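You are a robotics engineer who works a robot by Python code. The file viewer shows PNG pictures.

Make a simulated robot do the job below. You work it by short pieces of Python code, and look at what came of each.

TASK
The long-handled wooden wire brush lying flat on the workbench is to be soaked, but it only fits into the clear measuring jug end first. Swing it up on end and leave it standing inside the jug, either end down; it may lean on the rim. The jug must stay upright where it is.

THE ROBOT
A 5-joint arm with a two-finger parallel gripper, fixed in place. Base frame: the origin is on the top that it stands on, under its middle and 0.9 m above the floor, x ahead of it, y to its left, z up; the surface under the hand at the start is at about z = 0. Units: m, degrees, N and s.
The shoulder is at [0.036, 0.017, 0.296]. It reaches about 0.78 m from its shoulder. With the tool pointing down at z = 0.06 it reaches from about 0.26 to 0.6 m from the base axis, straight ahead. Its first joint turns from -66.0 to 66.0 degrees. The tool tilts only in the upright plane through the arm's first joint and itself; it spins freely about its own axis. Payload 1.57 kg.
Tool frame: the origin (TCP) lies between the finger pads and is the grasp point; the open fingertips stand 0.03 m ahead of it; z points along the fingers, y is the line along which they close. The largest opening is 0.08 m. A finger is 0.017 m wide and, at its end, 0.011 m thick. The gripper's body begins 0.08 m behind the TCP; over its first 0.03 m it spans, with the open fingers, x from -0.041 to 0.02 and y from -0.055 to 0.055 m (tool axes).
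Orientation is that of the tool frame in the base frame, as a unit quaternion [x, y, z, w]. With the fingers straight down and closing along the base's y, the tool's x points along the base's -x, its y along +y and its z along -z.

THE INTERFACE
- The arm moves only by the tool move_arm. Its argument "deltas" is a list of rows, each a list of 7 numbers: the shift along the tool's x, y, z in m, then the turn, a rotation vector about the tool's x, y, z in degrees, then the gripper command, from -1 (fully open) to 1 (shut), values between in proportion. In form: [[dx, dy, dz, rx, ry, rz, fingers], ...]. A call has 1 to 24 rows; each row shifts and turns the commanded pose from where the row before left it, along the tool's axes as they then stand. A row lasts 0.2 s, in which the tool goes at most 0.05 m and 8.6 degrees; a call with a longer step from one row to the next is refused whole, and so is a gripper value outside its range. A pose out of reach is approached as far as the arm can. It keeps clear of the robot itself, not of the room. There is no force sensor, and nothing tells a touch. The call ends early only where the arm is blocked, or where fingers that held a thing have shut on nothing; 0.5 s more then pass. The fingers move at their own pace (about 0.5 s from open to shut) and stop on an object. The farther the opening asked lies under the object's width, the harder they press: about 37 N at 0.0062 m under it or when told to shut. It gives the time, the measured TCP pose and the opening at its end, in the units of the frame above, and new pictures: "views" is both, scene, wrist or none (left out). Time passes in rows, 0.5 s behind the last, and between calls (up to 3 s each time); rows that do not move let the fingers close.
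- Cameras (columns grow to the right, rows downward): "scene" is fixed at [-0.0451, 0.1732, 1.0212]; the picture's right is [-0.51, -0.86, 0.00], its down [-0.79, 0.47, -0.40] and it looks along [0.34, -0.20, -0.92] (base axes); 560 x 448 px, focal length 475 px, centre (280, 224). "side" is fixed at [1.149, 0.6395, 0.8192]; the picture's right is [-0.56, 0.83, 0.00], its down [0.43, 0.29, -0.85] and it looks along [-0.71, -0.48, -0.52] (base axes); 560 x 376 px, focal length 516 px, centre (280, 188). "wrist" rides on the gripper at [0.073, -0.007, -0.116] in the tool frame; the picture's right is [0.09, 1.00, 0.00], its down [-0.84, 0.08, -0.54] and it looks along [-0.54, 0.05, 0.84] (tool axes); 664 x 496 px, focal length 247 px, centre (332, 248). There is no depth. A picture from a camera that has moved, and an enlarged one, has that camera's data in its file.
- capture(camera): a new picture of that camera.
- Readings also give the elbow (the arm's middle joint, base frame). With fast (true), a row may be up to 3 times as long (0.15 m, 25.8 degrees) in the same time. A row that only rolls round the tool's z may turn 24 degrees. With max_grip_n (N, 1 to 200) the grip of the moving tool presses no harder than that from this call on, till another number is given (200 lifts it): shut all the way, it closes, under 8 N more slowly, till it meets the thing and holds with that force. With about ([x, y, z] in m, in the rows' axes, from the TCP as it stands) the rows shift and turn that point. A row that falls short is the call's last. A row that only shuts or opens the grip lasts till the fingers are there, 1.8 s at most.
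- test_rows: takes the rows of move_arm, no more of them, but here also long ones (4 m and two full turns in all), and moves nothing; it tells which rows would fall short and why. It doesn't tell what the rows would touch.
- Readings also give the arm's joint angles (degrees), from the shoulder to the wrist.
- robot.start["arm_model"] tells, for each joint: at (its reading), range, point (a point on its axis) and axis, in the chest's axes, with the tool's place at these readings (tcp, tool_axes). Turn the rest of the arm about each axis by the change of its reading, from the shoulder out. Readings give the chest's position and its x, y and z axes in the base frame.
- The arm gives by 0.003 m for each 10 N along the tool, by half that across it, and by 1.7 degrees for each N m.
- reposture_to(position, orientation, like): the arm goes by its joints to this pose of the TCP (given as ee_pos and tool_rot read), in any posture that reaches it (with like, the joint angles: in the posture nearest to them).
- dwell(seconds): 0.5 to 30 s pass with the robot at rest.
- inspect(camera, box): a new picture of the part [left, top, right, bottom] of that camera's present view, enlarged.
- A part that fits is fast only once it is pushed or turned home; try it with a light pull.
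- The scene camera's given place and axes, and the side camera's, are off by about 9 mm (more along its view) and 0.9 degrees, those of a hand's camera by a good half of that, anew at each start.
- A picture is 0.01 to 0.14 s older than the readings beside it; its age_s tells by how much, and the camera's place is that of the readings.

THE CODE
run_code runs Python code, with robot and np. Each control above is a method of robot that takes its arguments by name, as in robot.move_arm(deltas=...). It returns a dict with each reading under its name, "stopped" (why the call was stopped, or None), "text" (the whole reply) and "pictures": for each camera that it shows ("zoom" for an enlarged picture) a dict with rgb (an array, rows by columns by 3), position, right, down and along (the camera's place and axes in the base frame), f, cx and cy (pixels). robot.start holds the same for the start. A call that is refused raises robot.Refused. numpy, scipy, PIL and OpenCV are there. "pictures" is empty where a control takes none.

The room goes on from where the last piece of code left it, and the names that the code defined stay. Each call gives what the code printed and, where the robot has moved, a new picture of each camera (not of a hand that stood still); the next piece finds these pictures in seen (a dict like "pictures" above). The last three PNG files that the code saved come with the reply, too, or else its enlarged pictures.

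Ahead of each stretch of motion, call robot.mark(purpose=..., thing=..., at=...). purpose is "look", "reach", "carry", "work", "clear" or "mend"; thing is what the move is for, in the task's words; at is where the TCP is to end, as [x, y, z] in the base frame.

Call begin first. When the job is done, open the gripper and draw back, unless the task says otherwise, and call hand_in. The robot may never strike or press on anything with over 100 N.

Request:
begin()

```text
The code runs in /workdir/runs/start0.
time_s: 0.0
ee_pos: [0.3539, 0.1716, 0.4108]
tool_rot: [0.0, 1.0, 0.001, 0.0]
opening: 0.0801
joint angles: [-25.9, 8.2, 0.0, 71.3, 0.0, 100.5, 25.9]
elbow: [0.0893, 0.0416, 0.5477]
chest position: [0.0008, -0.0011, 0.2959]
chest axes: [[1.0, 0.0004, 0.0], [-0.0004, 1.0, 0.0], [0.0, 0.0, 1.0]]
at 0 s; pictures: scene, wrist, side
```

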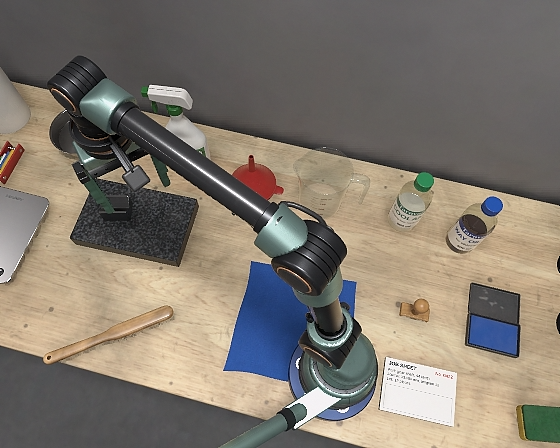

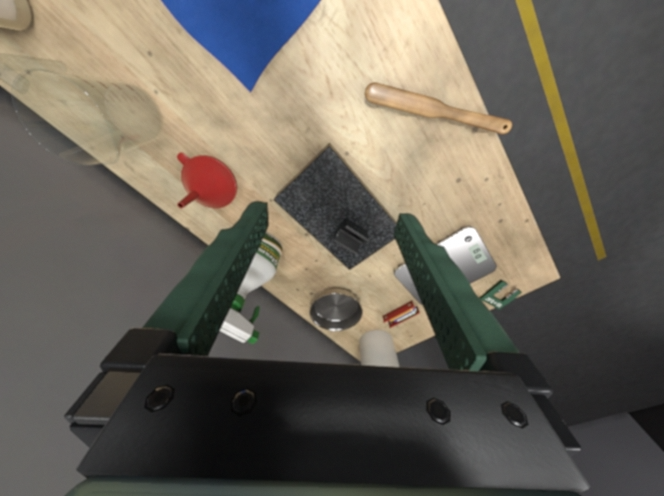

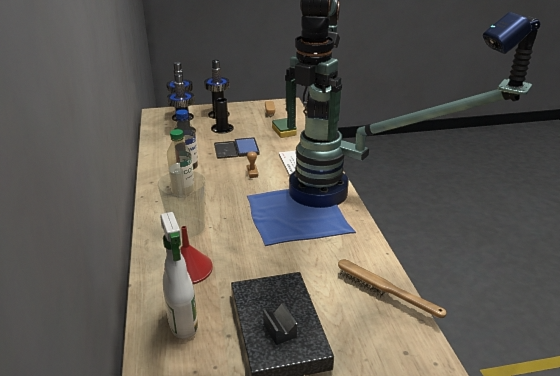

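```python
import pprint
for k,v in robot.start.items():
    if k!='pictures': print(k); pprint.pprint(v)
for k,p in robot.start['pictures'].items():
    print(k,{a:(b if a!='rgb' else b.shape) for a,b in p.items()})
z1=robot.inspect(camera='scene',box=[30,280,190,390])
z2=robot.inspect(camera='side',box=[325,240,465,335])
z3=robot.inspect(camera='wrist',box=[350,50,530,170])
print(z1['text'])
```

```text
stopped
None
text
('time_s: 0.0\n'
 'ee_pos: [0.3539, 0.1716, 0.4108]\n'
 'tool_rot: [0.0, 1.0, 0.001, 0.0]\n'
 'opening: 0.0801\n'
 'joint angles: [-25.9, 8.2, 0.0, 71.3, 0.0, 100.5, 25.9]\n'
 'elbow: [0.0893, 0.0416, 0.5477]\n'
 'chest position: [0.0008, -0.0011, 0.2959]\n'
 'chest axes: [[1.0, 0.0004, 0.0], [-0.0004, 1.0, 0.0], [0.0, 0.0, 1.0]]')
time_s
0.0
ee_pos
[0.3539, 0.1716, 0.4108]
tool_rot
[0.0, 1.0, 0.001, 0.0]
opening
0.0801
joint angles
[-25.9, 8.2, 0.0, 71.3, 0.0, 100.5, 25.9]
elbow
[0.0893, 0.0416, 0.5477]
chest position
[0.0008, -0.0011, 0.2959]
chest axes
[[1.0, 0.0004, 0.0], [-0.0004, 1.0, 0.0], [0.0, 0.0, 1.0]]
arm_model
{'at': [-25.89, 8.18, 0.0, 71.31, 0.0, 100.51, 25.86],
 'axis': [[0.0, 0.0, -1.0],
          [-0.4366, 0.8997, 0.0],
          [0.0, 0.0, 0.0],
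          [-0.4366, 0.8997, 0.0],
          [0.0, 0.0, 0.0],
          [-0.4366, 0.8997, 0.0],
          [0.0001, 0.0001, -1.0]],
 'point': [[0.0, 0.0, -0.106],
           [0.036, 0.0175, 0.0],
           [0.0459, 0.0223, 0.0765],
           [0.0902, 0.0438, 0.2516],
           [0.1719, 0.0834, 0.2927],
           [0.3538, 0.1717, 0.3302],
           [0.3538, 0.1717, 0.2702]],
 'range': [[-64.0, 64.0],
           [-84.0, 118.0],
           [0.0, 0.0],
           [2.0, 147.0],
           [0.0, 0.0],
           [-107.0, 124.0],
           [-172.0, 172.0]],
 'slides': [False, False, False, False, False, False, False],
 'tcp': [0.3538, 0.1717, 0.1152],
 'tool_axes': [[-1.0, -0.0004, -0.0001],
               [-0.0004, 1.0, 0.0001],
               [0.0001, 0.0001, -1.0]]}
scene {'position': array([-0.0451,  0.1732,  1.0212]), 'right': array([-0.5092, -0.8606,  0.    ]), 'down': array([-0.7895,  0.4672, -0.398 ]), 'along': array([ 0.3425, -0.2027, -0.9174]), 'f': 474.6, 'cx': 280.0, 'cy': 224.0, 'age_s': 0.038, 'rgb': (448, 560, 3)}
wrist {'position': array([0.2813, 0.1639, 0.5276]), 'right': array([-9.340e-02,  9.957e-01, -4.000e-04]), 'down': array([0.8369, 0.0787, 0.5417]), 'along': array([ 0.5393,  0.0503, -0.8405]), 'f': 246.7, 'cx': 332.0, 'cy': 248.0, 'age_s': 0.055, 'rgb': (496, 664, 3)}
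side {'position': array([1.149 , 0.6395, 0.8192]), 'right': array([-0.5564,  0.8309,  0.    ]), 'down': array([ 0.4321,  0.2893, -0.8542]), 'along': array([-0.7098, -0.4753, -0.52  ]), 'f': 516.5, 'cx': 280.0, 'cy': 188.0, 'age_s': 0.027, 'rgb': (376, 560, 3)}
3.50 times; it has an f, cx and cy of its own
at 0 s; pictures: 002_zoom.png, 003_zoom.png, 004_zoom.png
```

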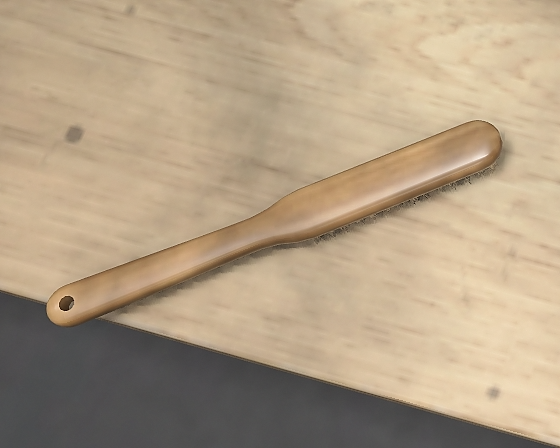

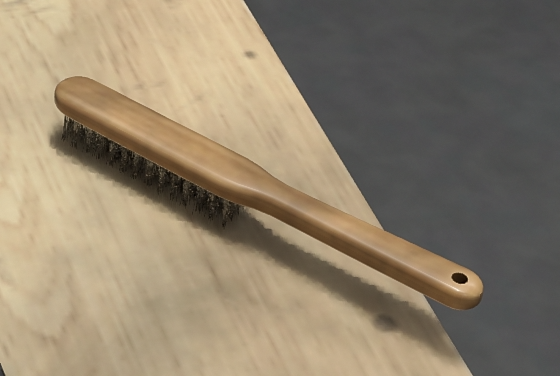

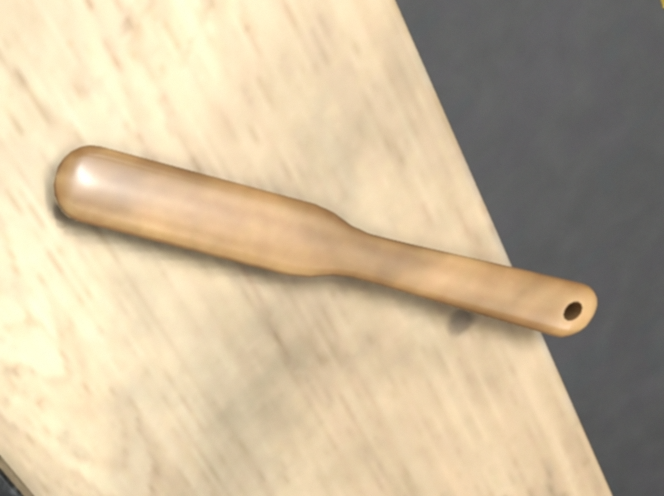

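```python
j1=robot.inspect(camera='scene',box=[280,135,390,235])
j2=robot.inspect(camera='side',box=[130,155,235,255])
j3=robot.inspect(camera='wrist',box=[0,30,200,190])
for z in (z1,z2,z3,j1,j2,j3):
    p=z['pictures']['zoom']; print({a:(b if a!='rgb' else b.shape) for a,b in p.items()})
```

```text
{'position': array([-0.0451,  0.1732,  1.0212]), 'right': array([-0.5092, -0.8606,  0.    ]), 'down': array([-0.7895,  0.4672, -0.398 ]), 'along': array([ 0.3425, -0.2027, -0.9174]), 'f': 1660.9, 'cx': 875.0, 'cy': -164.5, 'age_s': 0.038, 'rgb': (448, 560, 3)}
{'position': array([1.149 , 0.6395, 0.8192]), 'right': array([-0.5564,  0.8309,  0.    ]), 'down': array([ 0.4321,  0.2893, -0.8542]), 'along': array([-0.7098, -0.4753, -0.52  ]), 'f': 2044.4, 'cx': -175.2, 'cy': -205.8, 'age_s': 0.027, 'rgb': (376, 560, 3)}
{'position': array([0.2813, 0.1639, 0.5276]), 'right': array([-9.340e-02,  9.957e-01, -4.000e-04]), 'down': array([0.8369, 0.0787, 0.5417]), 'along': array([ 0.5393,  0.0503, -0.8405]), 'f': 910.0, 'cx': -66.4, 'cy': 757.1, 'age_s': 0.055, 'rgb': (496, 664, 3)}
{'position': array([-0.0451,  0.1732,  1.0212]), 'right': array([-0.5092, -0.8606,  0.    ]), 'down': array([-0.7895,  0.4672, -0.398 ]), 'along': array([ 0.3425, -0.2027, -0.9174]), 'f': 2126.0, 'cx': 33.6, 'cy': 398.7, 'age_s': 0.038, 'rgb': (448, 560, 3)}
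{'position': array([1.149 , 0.6395, 0.8192]), 'right': array([-0.5564,  0.8309,  0.    ]), 'down': array([ 0.4321,  0.2893, -0.8542]), 'along': array([-0.7098, -0.4753, -0.52  ]), 'f': 1942.1, 'cx': 646.6, 'cy': 124.1, 'age_s': 0.027, 'rgb': (376, 560, 3)}
{'position': array([0.2813, 0.1639, 0.5276]), 'right': array([-9.340e-02,  9.957e-01, -4.000e-04]), 'down': array([0.8369, 0.0787, 0.5417]), 'along': array([ 0.5393,  0.0503, -0.8405]), 'f': 764.8, 'cx': 1029.2, 'cy': 675.8, 'age_s': 0.055, 'rgb': (496, 664, 3)}
at 0 s; pictures: 005_zoom.png, 006_zoom.png, 007_zoom.png
```

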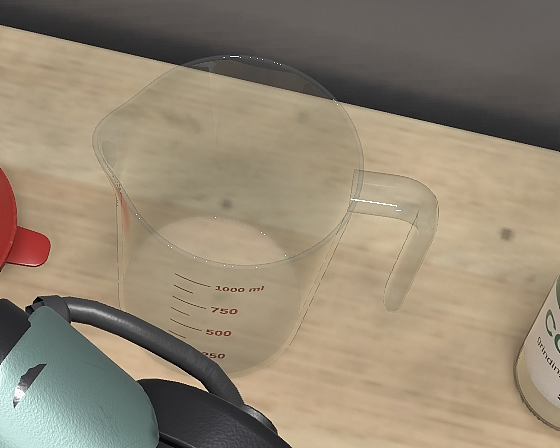

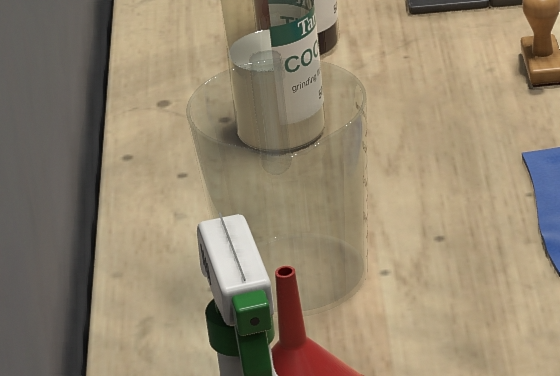

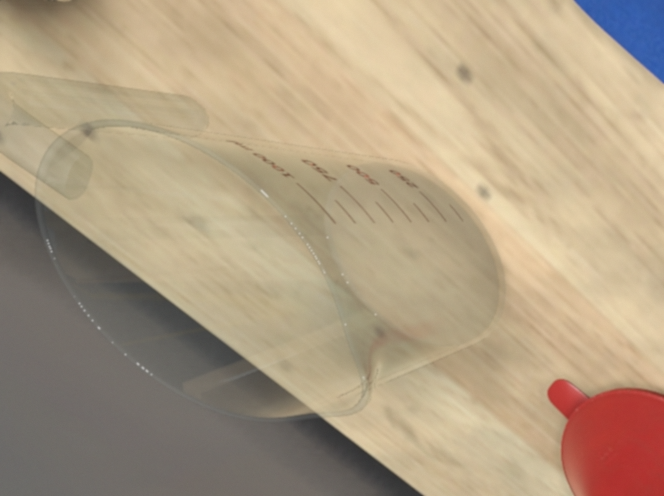

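```python
from scipy.spatial.transform import Rotation as R
from scipy.optimize import least_squares
from PIL import Image, ImageDraw
import cv2
def ray(p,u,v):
    d=p['along']+p['right']*(u-p['cx'])/p['f']+p['down']*(v-p['cy'])/p['f']
    return p['position'],d/np.linalg.norm(d)
def onz(p,u,v,z=0):
    o,d=ray(p,u,v); return o+d*(z-o[2])/d[2]
def proj(p,X):
    d=np.asarray(X)-p['position']; w=d@p['along']
    return np.stack([p['cx']+p['f']*(d@p['right'])/w,p['cy']+p['f']*(d@p['down'])/w],-1)
def tri(obs):
    A=np.zeros((3,3));b=np.zeros(3)
    for p,u,v in obs:
        o,d=ray(p,u,v);M=np.eye(3)-np.outer(d,d);A+=M;b+=M@o
    X=np.linalg.solve(A,b)
    return X,[round(float(np.linalg.norm(np.cross(X-ray(*o)[0],ray(*o)[1]))),4) for o in obs]
np.set_printoptions(precision=4,suppress=True)
Z=[z['pictures']['zoom'] for z in (z1,z2,z3)];J=[z['pictures']['zoom'] for z in (j1,j2,j3)]
S=robot.start['pictures']
print('hole',tri([(Z[0],66,303),(Z[1],459.5,278),(Z[2],573,311)]))
print('head',tri([(Z[0],497,140),(Z[1],58,89),(Z[2],57,180)]))
print('knot',tri([(Z[0],74,133),(Z[1],386,322),(Z[2],460,321)]))
print('knot',tri([(Z[0],493,393),(Z[1],250,54)]))
for o in [(Z[0],74,133),(Z[1],386,322),(Z[2],460,321),(Z[0],493,393),(Z[1],250,54)]: print(onz(*o))
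print('spout',tri([(J[0],94,138),(J[1],280,170),(J[2],366,405)]))
for k in S:
    Image.fromarray(S[k]['rgb']).resize((S[k]['rgb'].shape[1]*2,S[k]['rgb'].shape[0]*2),Image.LANCZOS).save(k+'_2x.png')
```

```text
hole (array([0.3074, 0.4874, 0.0408]), [0.0166, 0.0084, 0.0091])
head (array([0.2755, 0.2325, 0.0293]), [0.0207, 0.0087, 0.0122])
knot (array([0.3551, 0.4492, 0.0442]), [0.0392, 0.0103, 0.043])
knot (array([0.1474, 0.3078, 0.007 ]), [0.013, 0.013])
[0.4162 0.479  0.    ]
[0.3182 0.4486 0.    ]
[0.3217 0.4461 0.    ]
[0.144  0.3209 0.    ]
[0.1447 0.2932 0.    ]
spout (array([ 0.3983, -0.1351,  0.1416]), [0.0213, 0.0105, 0.0123])
at 0 s; pictures: scene_2x.png, wrist_2x.png, side_2x.png
```

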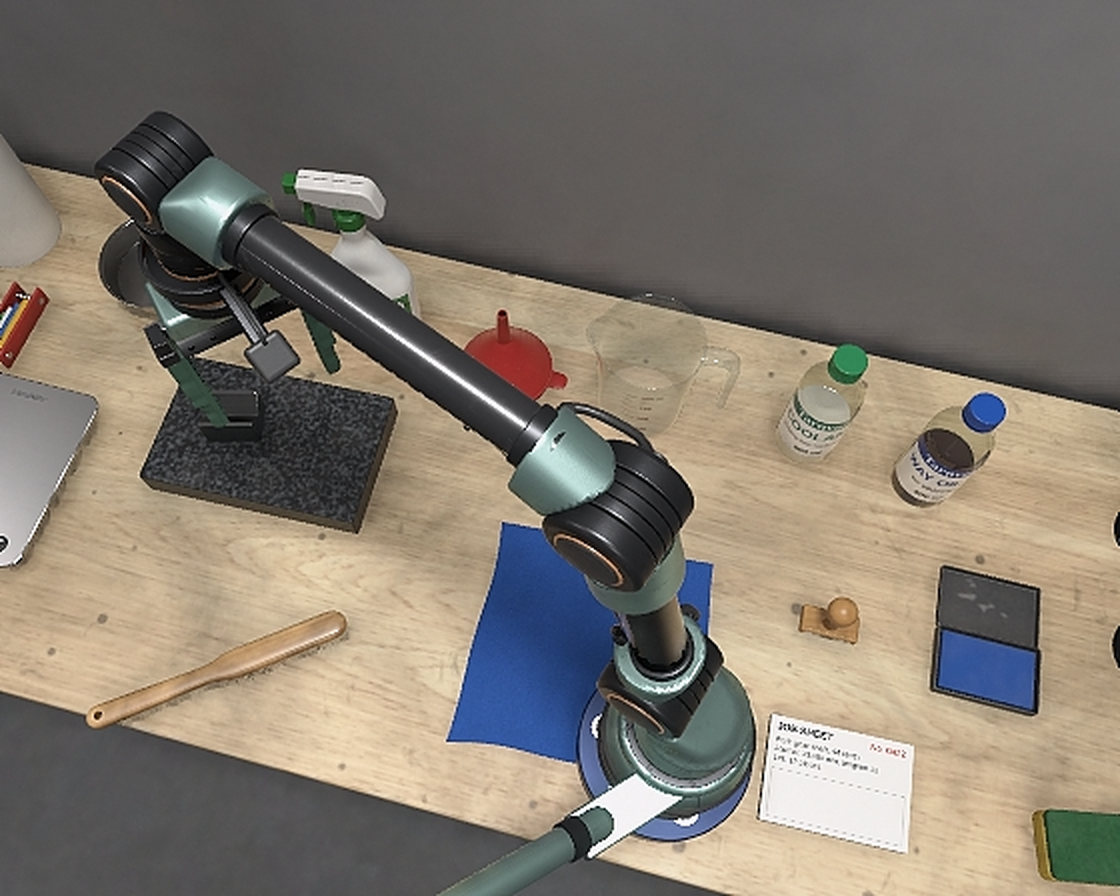

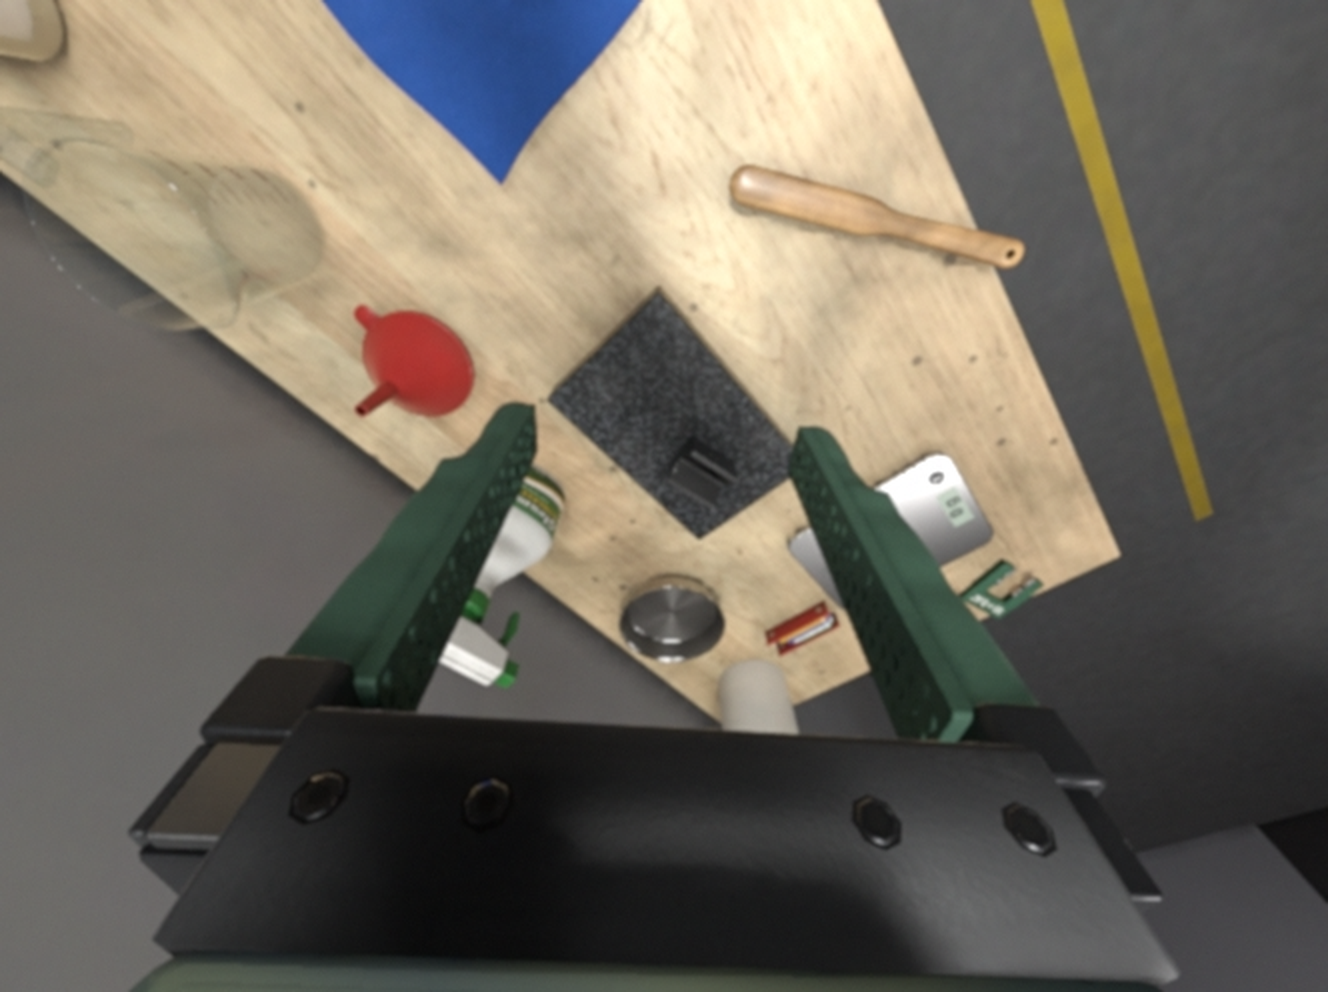

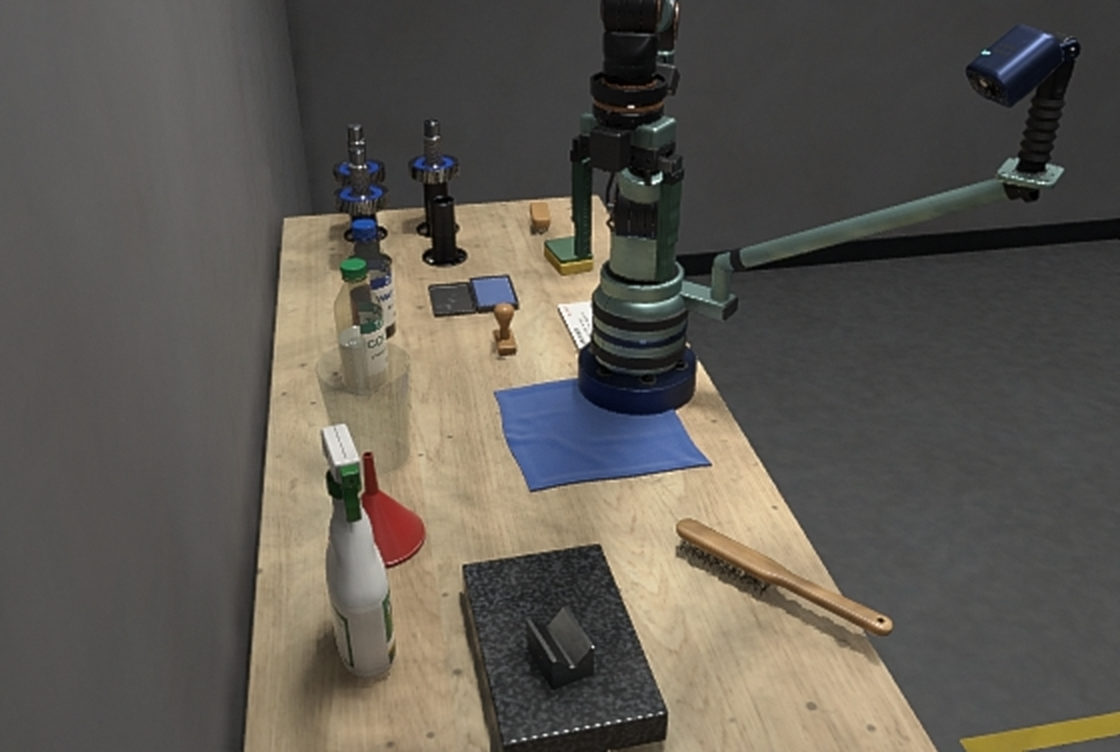

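```python
def mosaic(cam,n=4):
    base=robot.capture(camera=cam)['pictures'][cam]
    H,W=base['rgb'].shape[:2]
    out=np.zeros((H*n,W*n,3),np.uint8)
    P=dict(base);P['f']=base['f']*n;P['cx']=base['cx']*n;P['cy']=base['cy']*n
    for i in range(n):
        for j in range(n):
            p=robot.inspect(camera=cam,box=[W*j//n,H*i//n,W*(j+1)//n,H*(i+1)//n])['pictures']['zoom']
            out[i*H:(i+1)*H,j*W:(j+1)*W]=p['rgb']
            if abs(p['cx']+j*W-P['cx'])>.3 or abs(p['cy']+i*H-P['cy'])>.3 or abs(p['f']-P['f'])>.5: print('odd',cam,i,j,p['cx'],p['cy'],p['f'])
    P['rgb']=out
    return P
M={c:mosaic(c) for c in ('scene','side','wrist')}
for c in M: Image.fromarray(M[c]['rgb']).save(c+'_hi.png')
def ortho(p,x0,x1,y0,y1,z=0,res=0.001):
    xs=np.arange(x1,x0,-res);ys=np.arange(y1,y0,-res)
    X,Y=np.meshgrid(xs,ys,indexing='ij')
    uv=proj(p,np.stack([X,Y,np.full_like(X,z)],-1)).astype(np.float32)-0.5
    return cv2.remap(p['rgb'],uv[...,0],uv[...,1],cv2.INTER_LINEAR)
O={c:ortho(M[c],-0.3,0.85,-0.5,0.75) for c in M}
for c in O: Image.fromarray(O[c]).save(c+'_ortho.png')
print(robot.capture(camera='scene')['text'])
```

```text
taken
at 0 s; pictures: scene_ortho.png, side_ortho.png, wrist_ortho.png
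```

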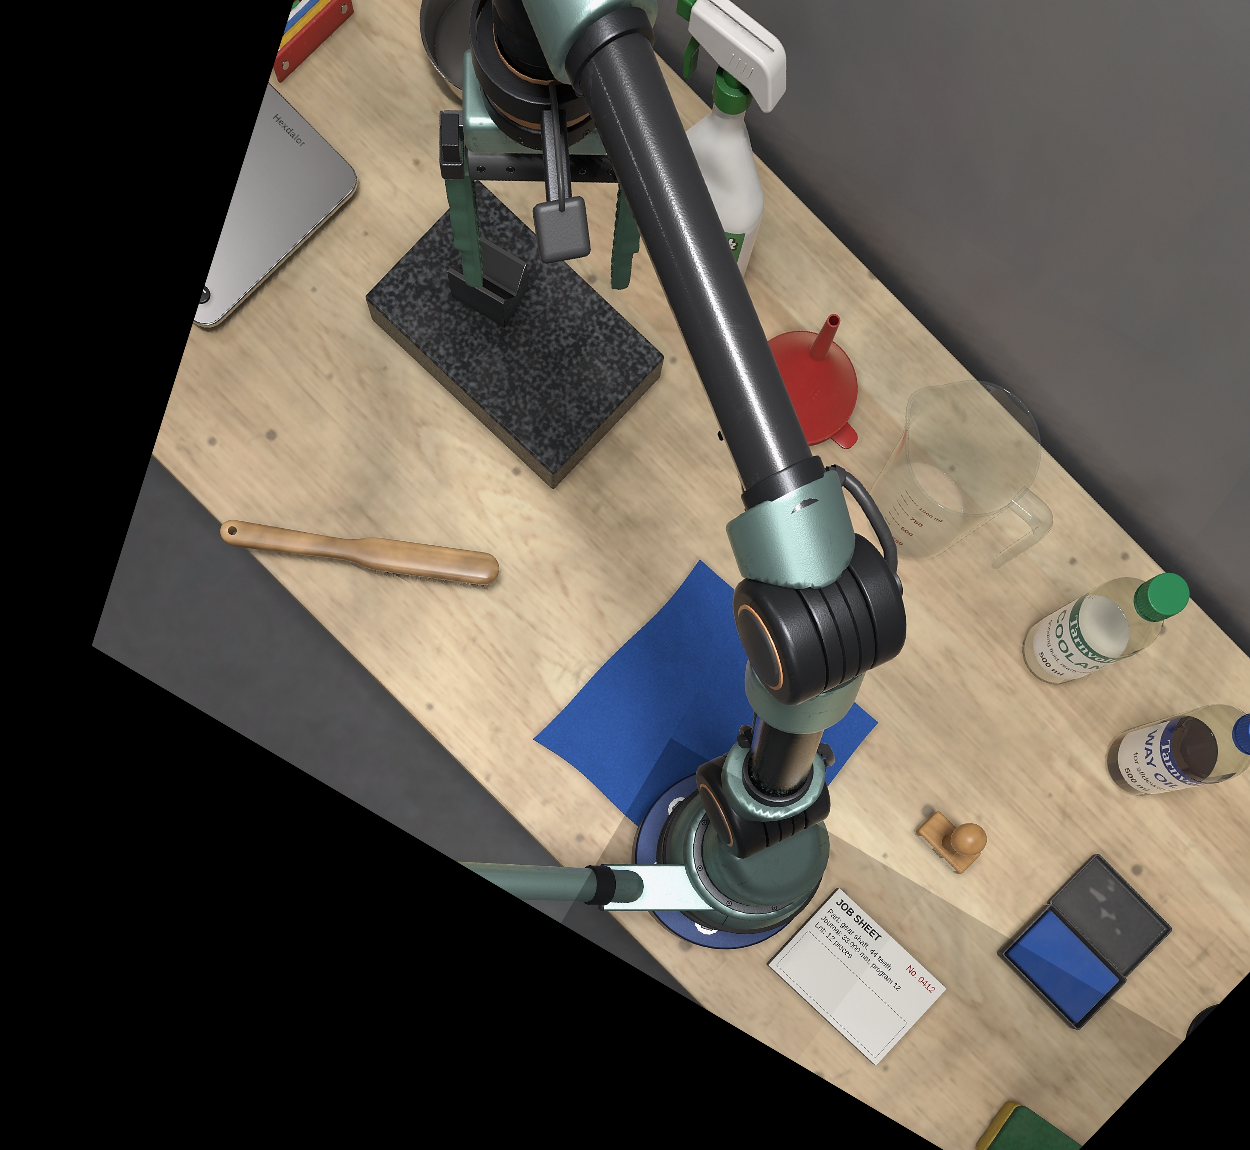

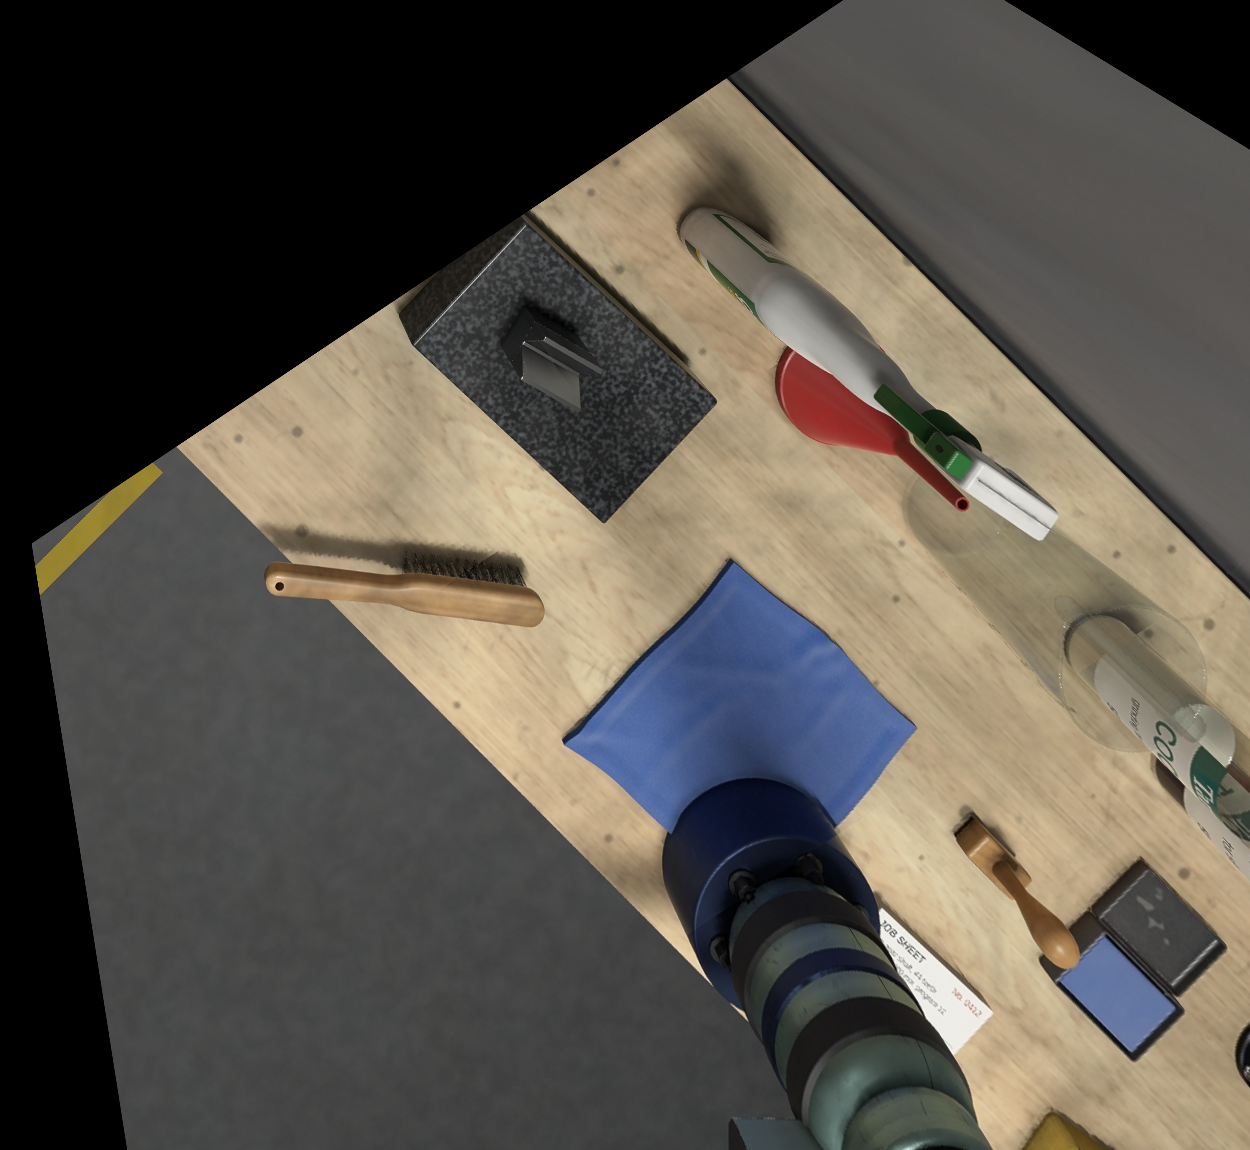

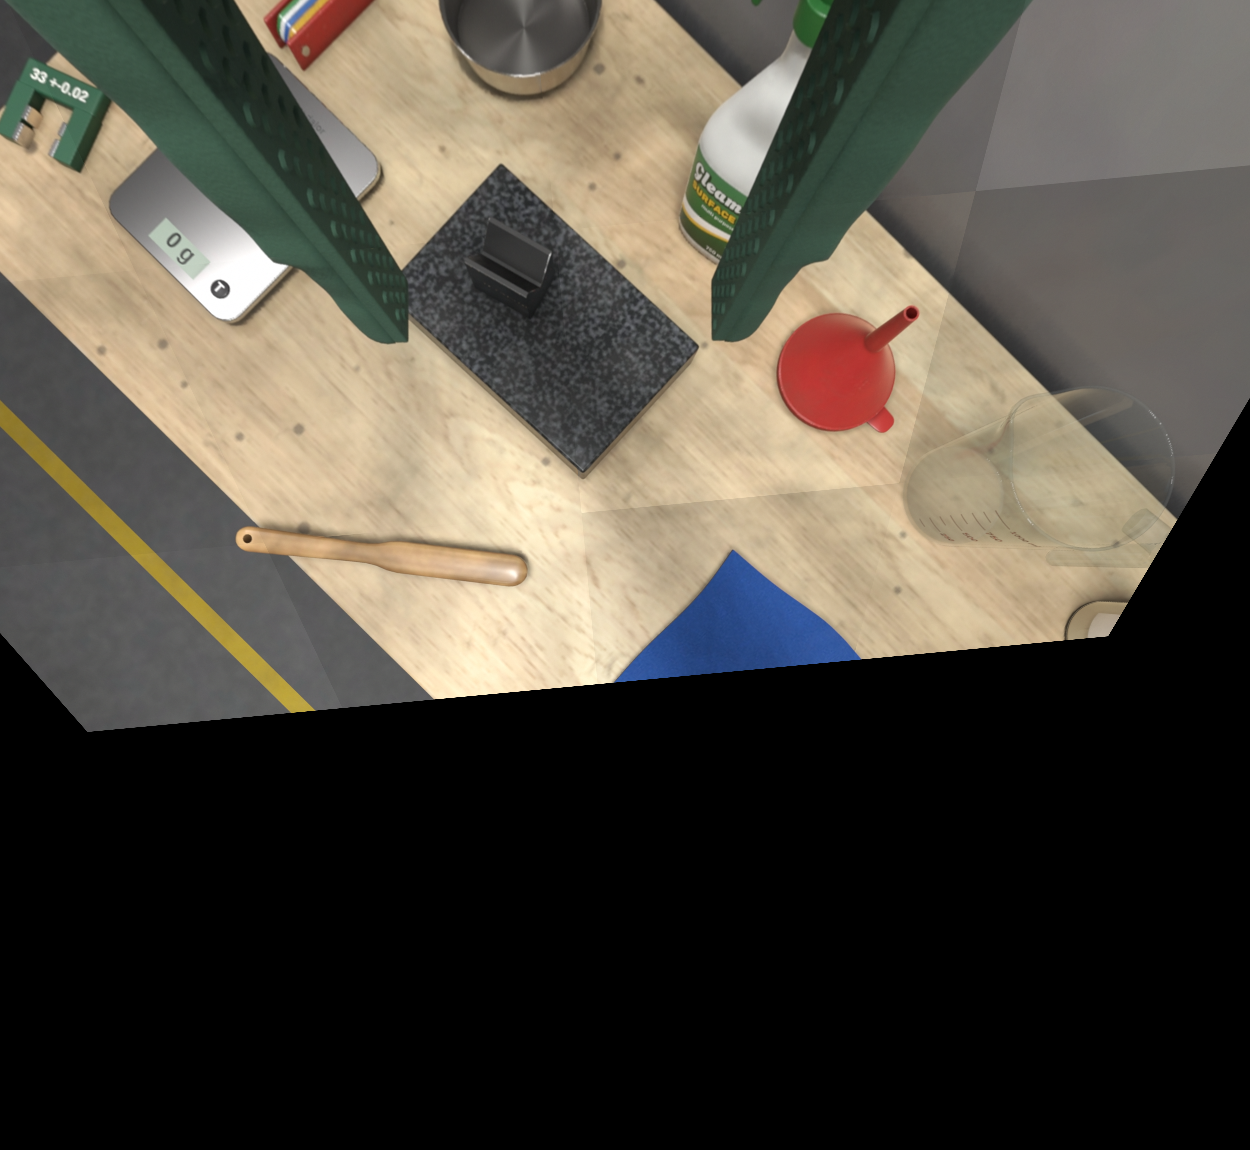

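```python
def toolR(r): return R.from_quat(r['tool_rot']).as_matrix()
def zoomat(cam,X,half,P=None,name=None):
    base=robot.capture(camera=cam)['pictures'][cam]
    u,v=proj(base,X);H,W=base['rgb'].shape[:2]
    hv=half*H/W
    box=[int(max(0,u-half)),int(max(0,v-hv)),int(min(W,u+half)),int(min(H,v+hv))]
    return robot.inspect(camera=cam,box=box)['pictures']['zoom']
def overlay(p,pts,name,s=2,lines=()):
    im=Image.fromarray(p['rgb']);im=im.resize((int(im.width*s),int(im.height*s)),Image.LANCZOS);d=ImageDraw.Draw(im)
    for X in pts:
        u,v=proj(p,X)*s;d.ellipse([u-2,v-2,u+2,v+2],fill=(255,0,0))
    for L in lines:
        d.line([tuple(q) for q in proj(p,np.array(L))*s],fill=(255,0,255),width=1)
    im.save(name)
T0=np.array(robot.start['ee_pos']);R0=toolR(robot.start)
tips=[T0+R0@np.array([x,y,0.03]) for x in(-.0085,.0085) for y in(-.051,-.04,.04,.051)]
fa=zoomat('scene',T0,60);fb=zoomat('side',T0,50);fc=zoomat('side',[0,0,.05],60)
overlay(fa,tips,'a.png');overlay(fb,tips,'b.png')
th=np.linspace(0,2*np.pi,60)
circ=lambda c,r:np.stack([c[0]+r*np.cos(th),c[1]+r*np.sin(th),c[2]+0*th],-1)
overlay(fc,[],'c.png',lines=[circ([0,0,0],.087)])
```

```text
at 0 s; pictures: a.png, b.png, c.png
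```

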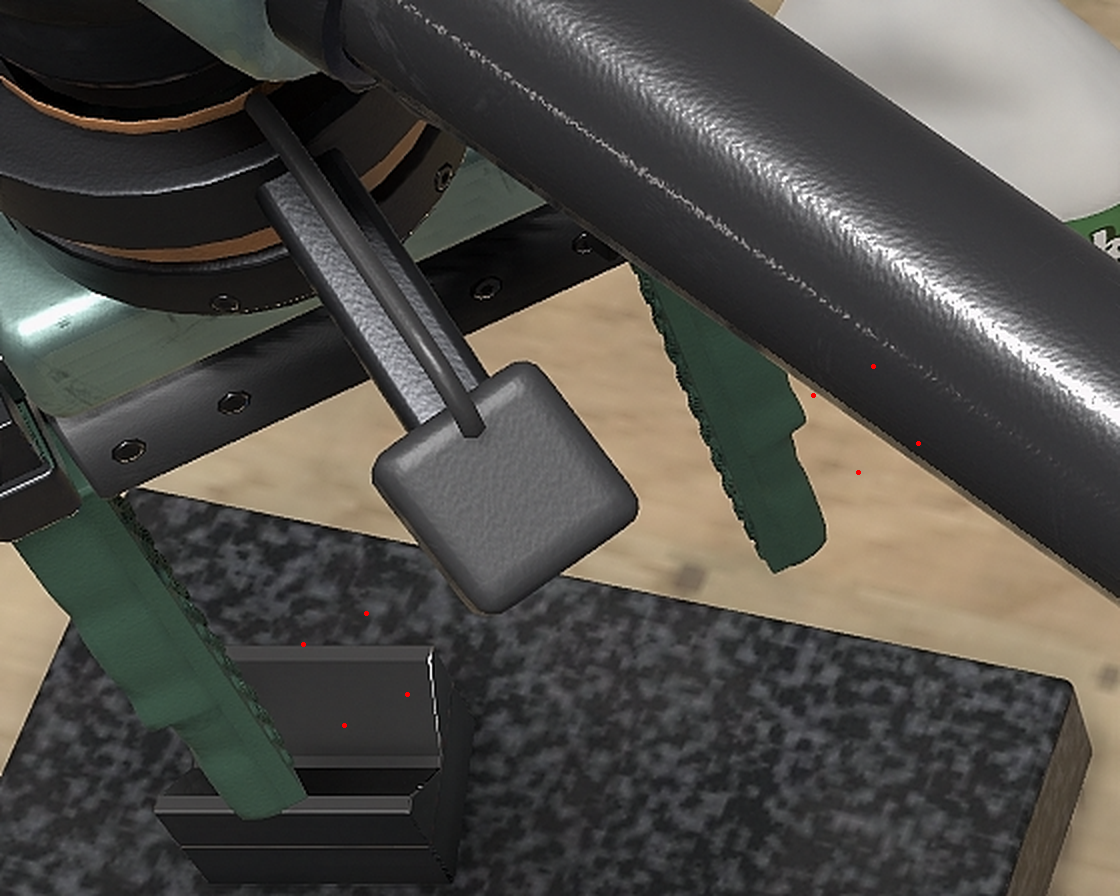

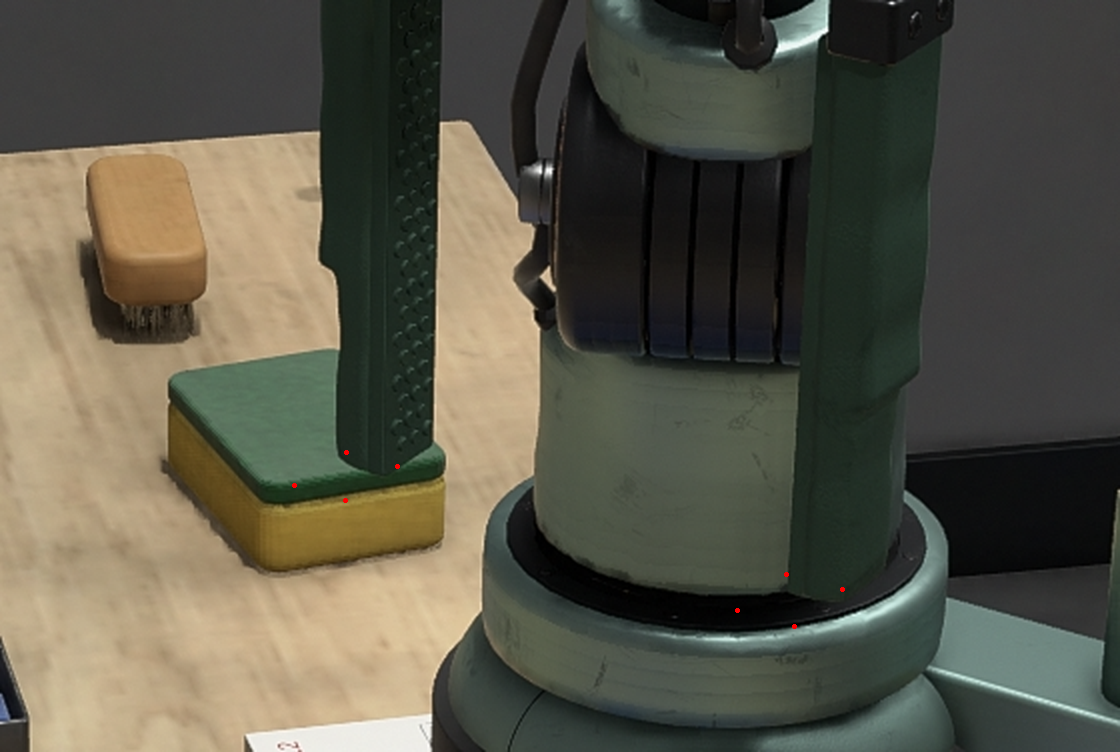

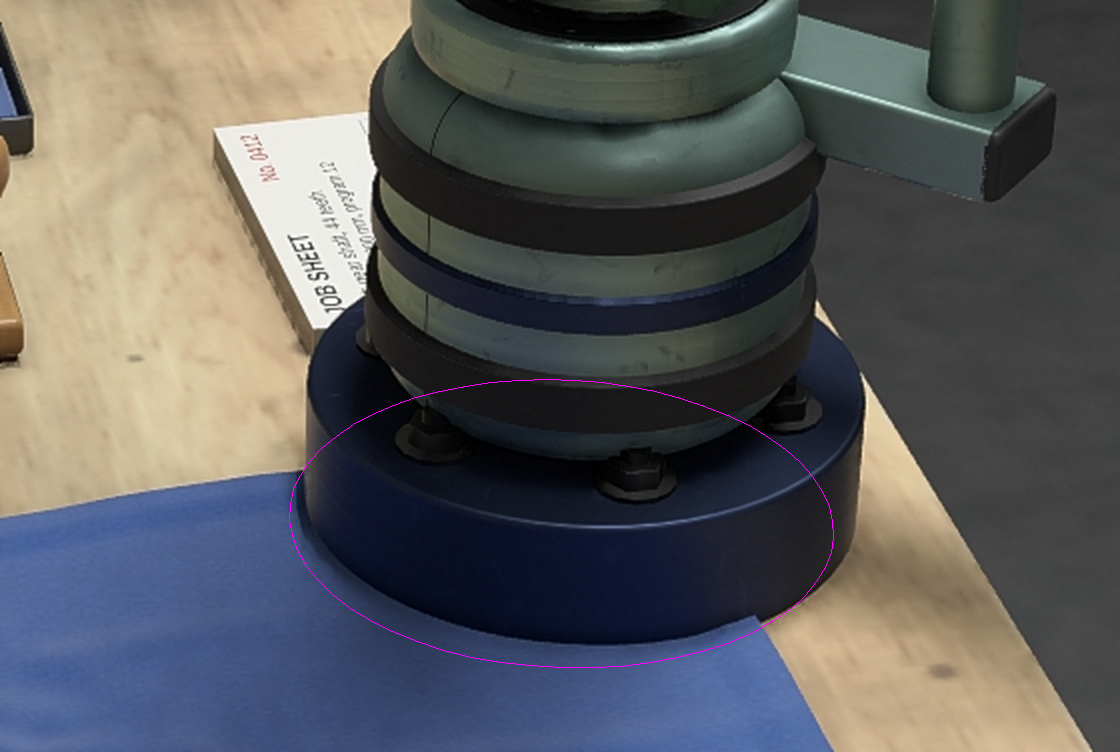

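```python
def o2p(c,col,row): return proj(S[c],np.array([0.85-row*.001,0.75-col*.001,0]))
def z2p(c,p,u,v): return np.array([(u-p['cx'])/p['f']*S[c]['f']+S[c]['cx'],(v-p['cy'])/p['f']*S[c]['f']+S[c]['cy']])
def cen(c,col,row,r=8):
    g=cv2.GaussianBlur(O[c].astype(float).mean(2),(0,0),1.0);c0,r0=int(round(col)),int(round(row))
    w=g[r0-r:r0+r+1,c0-r:c0+r+1];w=np.clip((np.median(w)+w.min())/2-w,0,None)
    yy,xx=np.mgrid[-r:r+1,-r:r+1]
    a,b=c0+(w*xx).sum()/w.sum(),r0+(w*yy).sum()/w.sum()
    return (a,b) if np.hypot(a-col,b-row)<2 else (col-.5,row-.5)
A,B,C='scene','side','wrist'
knots=[{A:(271,435),B:(297,431.5),C:(298.5,429)},{A:(212,441),B:(238,438.5),C:(239.5,437)},{A:(516,471),C:(546,461.5)},
{A:(670,357),B:(702.5,351.5),C:(704,344.5)},{A:(429.5,706.5),B:(457,705)},{A:(578,835),B:(609,838)},{B:(591,192),C:(592,186.5)},{B:(616,162),C:(617,156)},
{B:(896,599),C:(897.5,590.5)},{B:(902,543),C:(903,534.5)},{A:(1075,561),B:(1116.5,554)},{A:(1125,556),B:(1171,549)},{A:(1137,870),B:(1184,873)},{A:(415,162),C:(442.5,149)}]
feat=[({c:o2p(c,*cen(c,*v)) for c,v in k.items()},True) for k in knots]
for k in [{A:(232,530.5),B:(279.5,586),C:(247.5,539)},{A:(833.5,320),B:(962,505),C:(912,313)},{A:(663,357),B:(717,402),C:(699,347)},{A:(554,473),B:(605,523),C:(583,472)},{A:(700,560),B:(731,560),C:(733,549)}]:
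    feat.append(({c:o2p(c,v[0]-.5,v[1]-.5) for c,v in k.items()},False))
def adj(p,x):
    q=dict(p);Rm=R.from_rotvec(x[3:6]).as_matrix();q['position']=p['position']+x[:3]
    for a in('right','down','along'): q[a]=Rm@p[a]
    return q
anch=[(A,z2p(A,fa,775/2,573/2),(1,-.04)),(A,z2p(A,fa,306/2,799/2),(1,.04)),(B,z2p(B,fb,388/2,474/2),(-1,-.04)),(B,z2p(B,fb,433/2,446/2),(1,-.04)),(B,z2p(B,fb,789/2,592/2),(-1,.04)),(C,o2p(C,713,340),(1,-.04)),(C,o2p(C,408,342),(1,.04))]
bb=[(350,572),(450,622),(600,643),(700,634),(800,598),(845,555)];bt=[(308,385),(345,455),(450,507),(600,526),(750,500),(830,455),(863,400)]
X0=np.array([tri([(S[c],*uv) for c,uv in f.items()])[0] for f,_ in feat])
def res(x):
    cams={c:adj(S[c],x[6*i:6*i+6]) for i,c in enumerate((A,B,C))};r=[]
    for i,s in enumerate((1,1,.55)):
        r+=list(x[6*i:6*i+3]/(.008*s))+list(x[6*i+3:6*i+6]/np.radians(.8*s))
    hw,rb,hb,zt,tz=x[18:23];r+=[(hw-.007)/.002,zt/.002,(tz-.03)/.001]
    X=x[23:].reshape(-1,3)
    for (f,pl),P in zip(feat,X):
        for c,uv in f.items(): r+=list((proj(cams[c],P)-uv)/(.25 if pl else .5))
        if pl: r.append((P[2]-zt)/.0002)
    for c,uv,(sx,y) in anch: r+=list((proj(cams[c],T0+R0@np.array([sx*hw,y,tz]))-uv)/(1.5 if c==C else .7))
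    pc=adj(fc,x[6:12])
    for u,v in bb: r.append((np.linalg.norm(onz(pc,u/2,v/2,0.001)[:2])-rb)/.002)
    for u,v in bt: r.append((np.linalg.norm(onz(pc,u/2,v/2,hb)[:2])-rb)/.0015)
    return np.array(r)
sol=least_squares(res,np.r_[np.zeros(18),.007,.087,.045,0,.03,X0.ravel()],x_scale=.01)
print(sol.cost,len(sol.fun),np.abs(sol.fun).max());x=sol.x
for i in range(3):print(x[6*i:6*i+3],np.degrees(x[6*i+3:6*i+6]))
print(x[18:23]);print(x[23:].reshape(-1,3)[-5:])
CAL={A:x[:6].copy(),B:x[6:12].copy(),C:x[12:18].copy()}
Zc=[adj(p,CAL[c]) for p,c in zip(Z,(A,B,C))];Jc=[adj(p,CAL[c]) for p,c in zip(J,(A,B,C))]
print('hole',tri([(Zc[0],66,303),(Zc[1],459.5,278),(Zc[2],573,311)]))
print('spout',tri([(Jc[0],94,138),(Jc[1],280,172),(Jc[2],366,405)]))
rim={0:[(230,56),(290,68),(340,105),(363,165),(345,222),(300,257),(250,267),(190,255),(150,230)],1:[(187,110),(200,86),(226,70),(340,67),(366,95),(352,123),(325,139),(215,141)],2:[(37,190),(48,245),(85,312),(145,370),(220,412),(120,121),(190,142),(264,192),(322,262),(60,137)]}
def rr(x): return [np.linalg.norm(onz(Jc[i],u,v,x[2])[:2]-x[:2])-x[3] for i in rim for u,v in rim[i]]
s=least_squares(rr,[.36,-.19,.15,.06]);print(s.x,np.array(s.fun));RIM=s.x
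bot={1:[(365,265),(352,293),(325,309)],2:[(503,280),(490,225),(455,182),(490,328)],0:[(290,350),(260,370)]}
def rb_(x): return [np.linalg.norm(onz(Jc[i],u,v,0.002)[:2]-x[:2])-x[2] for i in bot for u,v in bot[i]]
s=least_squares(rb_,[.36,-.19,.05]);print(s.x,s.fun);BOT=s.x
for i in range(3): overlay(Jc[i],[],f'j{i}.png',lines=[circ(RIM[:3],RIM[3]),circ([*RIM[:2],0],BOT[2])])
```

```text
29.100328115217923 154 3.139387807775506
[ 0.0039 -0.0051  0.0024] [-1.3891 -0.3639 -0.0656]
[ 0.0008 -0.0102 -0.0018] [ 0.2345 -0.1905 -0.1148]
[ 0.0044  0.0018 -0.0054] [-0.0847  0.0727 -0.4347]
[ 0.0073  0.0872  0.044  -0.0005  0.0303]
[[ 0.3152  0.4749  0.0392]
 [ 0.4762 -0.0816  0.1246]
 [ 0.4882  0.0603  0.0375]
 [ 0.3742  0.167   0.0379]
 [ 0.3033  0.0205  0.0021]]
hole (array([0.3153, 0.4746, 0.0398]), [0.0002, 0.0002, 0.0003])
spout (array([ 0.4048, -0.1504,  0.1336]), [0.0014, 0.0007, 0.0018])
[ 0.3544 -0.199   0.1438  0.0592] [-0.0002 -0.0001  0.0006  0.0008  0.0006  0.0001 -0.0008 -0.0014 -0.0009
  0.0001  0.0009  0.0016  0.0009  0.0004  0.0008  0.0012 -0.0006 -0.0008
 -0.0013 -0.0006 -0.0009  0.0001 -0.0005 -0.0007  0.0001  0.001  -0.0005]
[ 0.352  -0.1984  0.0501] [-0.0035 -0.0023 -0.0002 -0.0001  0.0031  0.0032  0.0004  0.0007 -0.0013]
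at 0 s; pictures: j0.png, j1.png, j2.png
```

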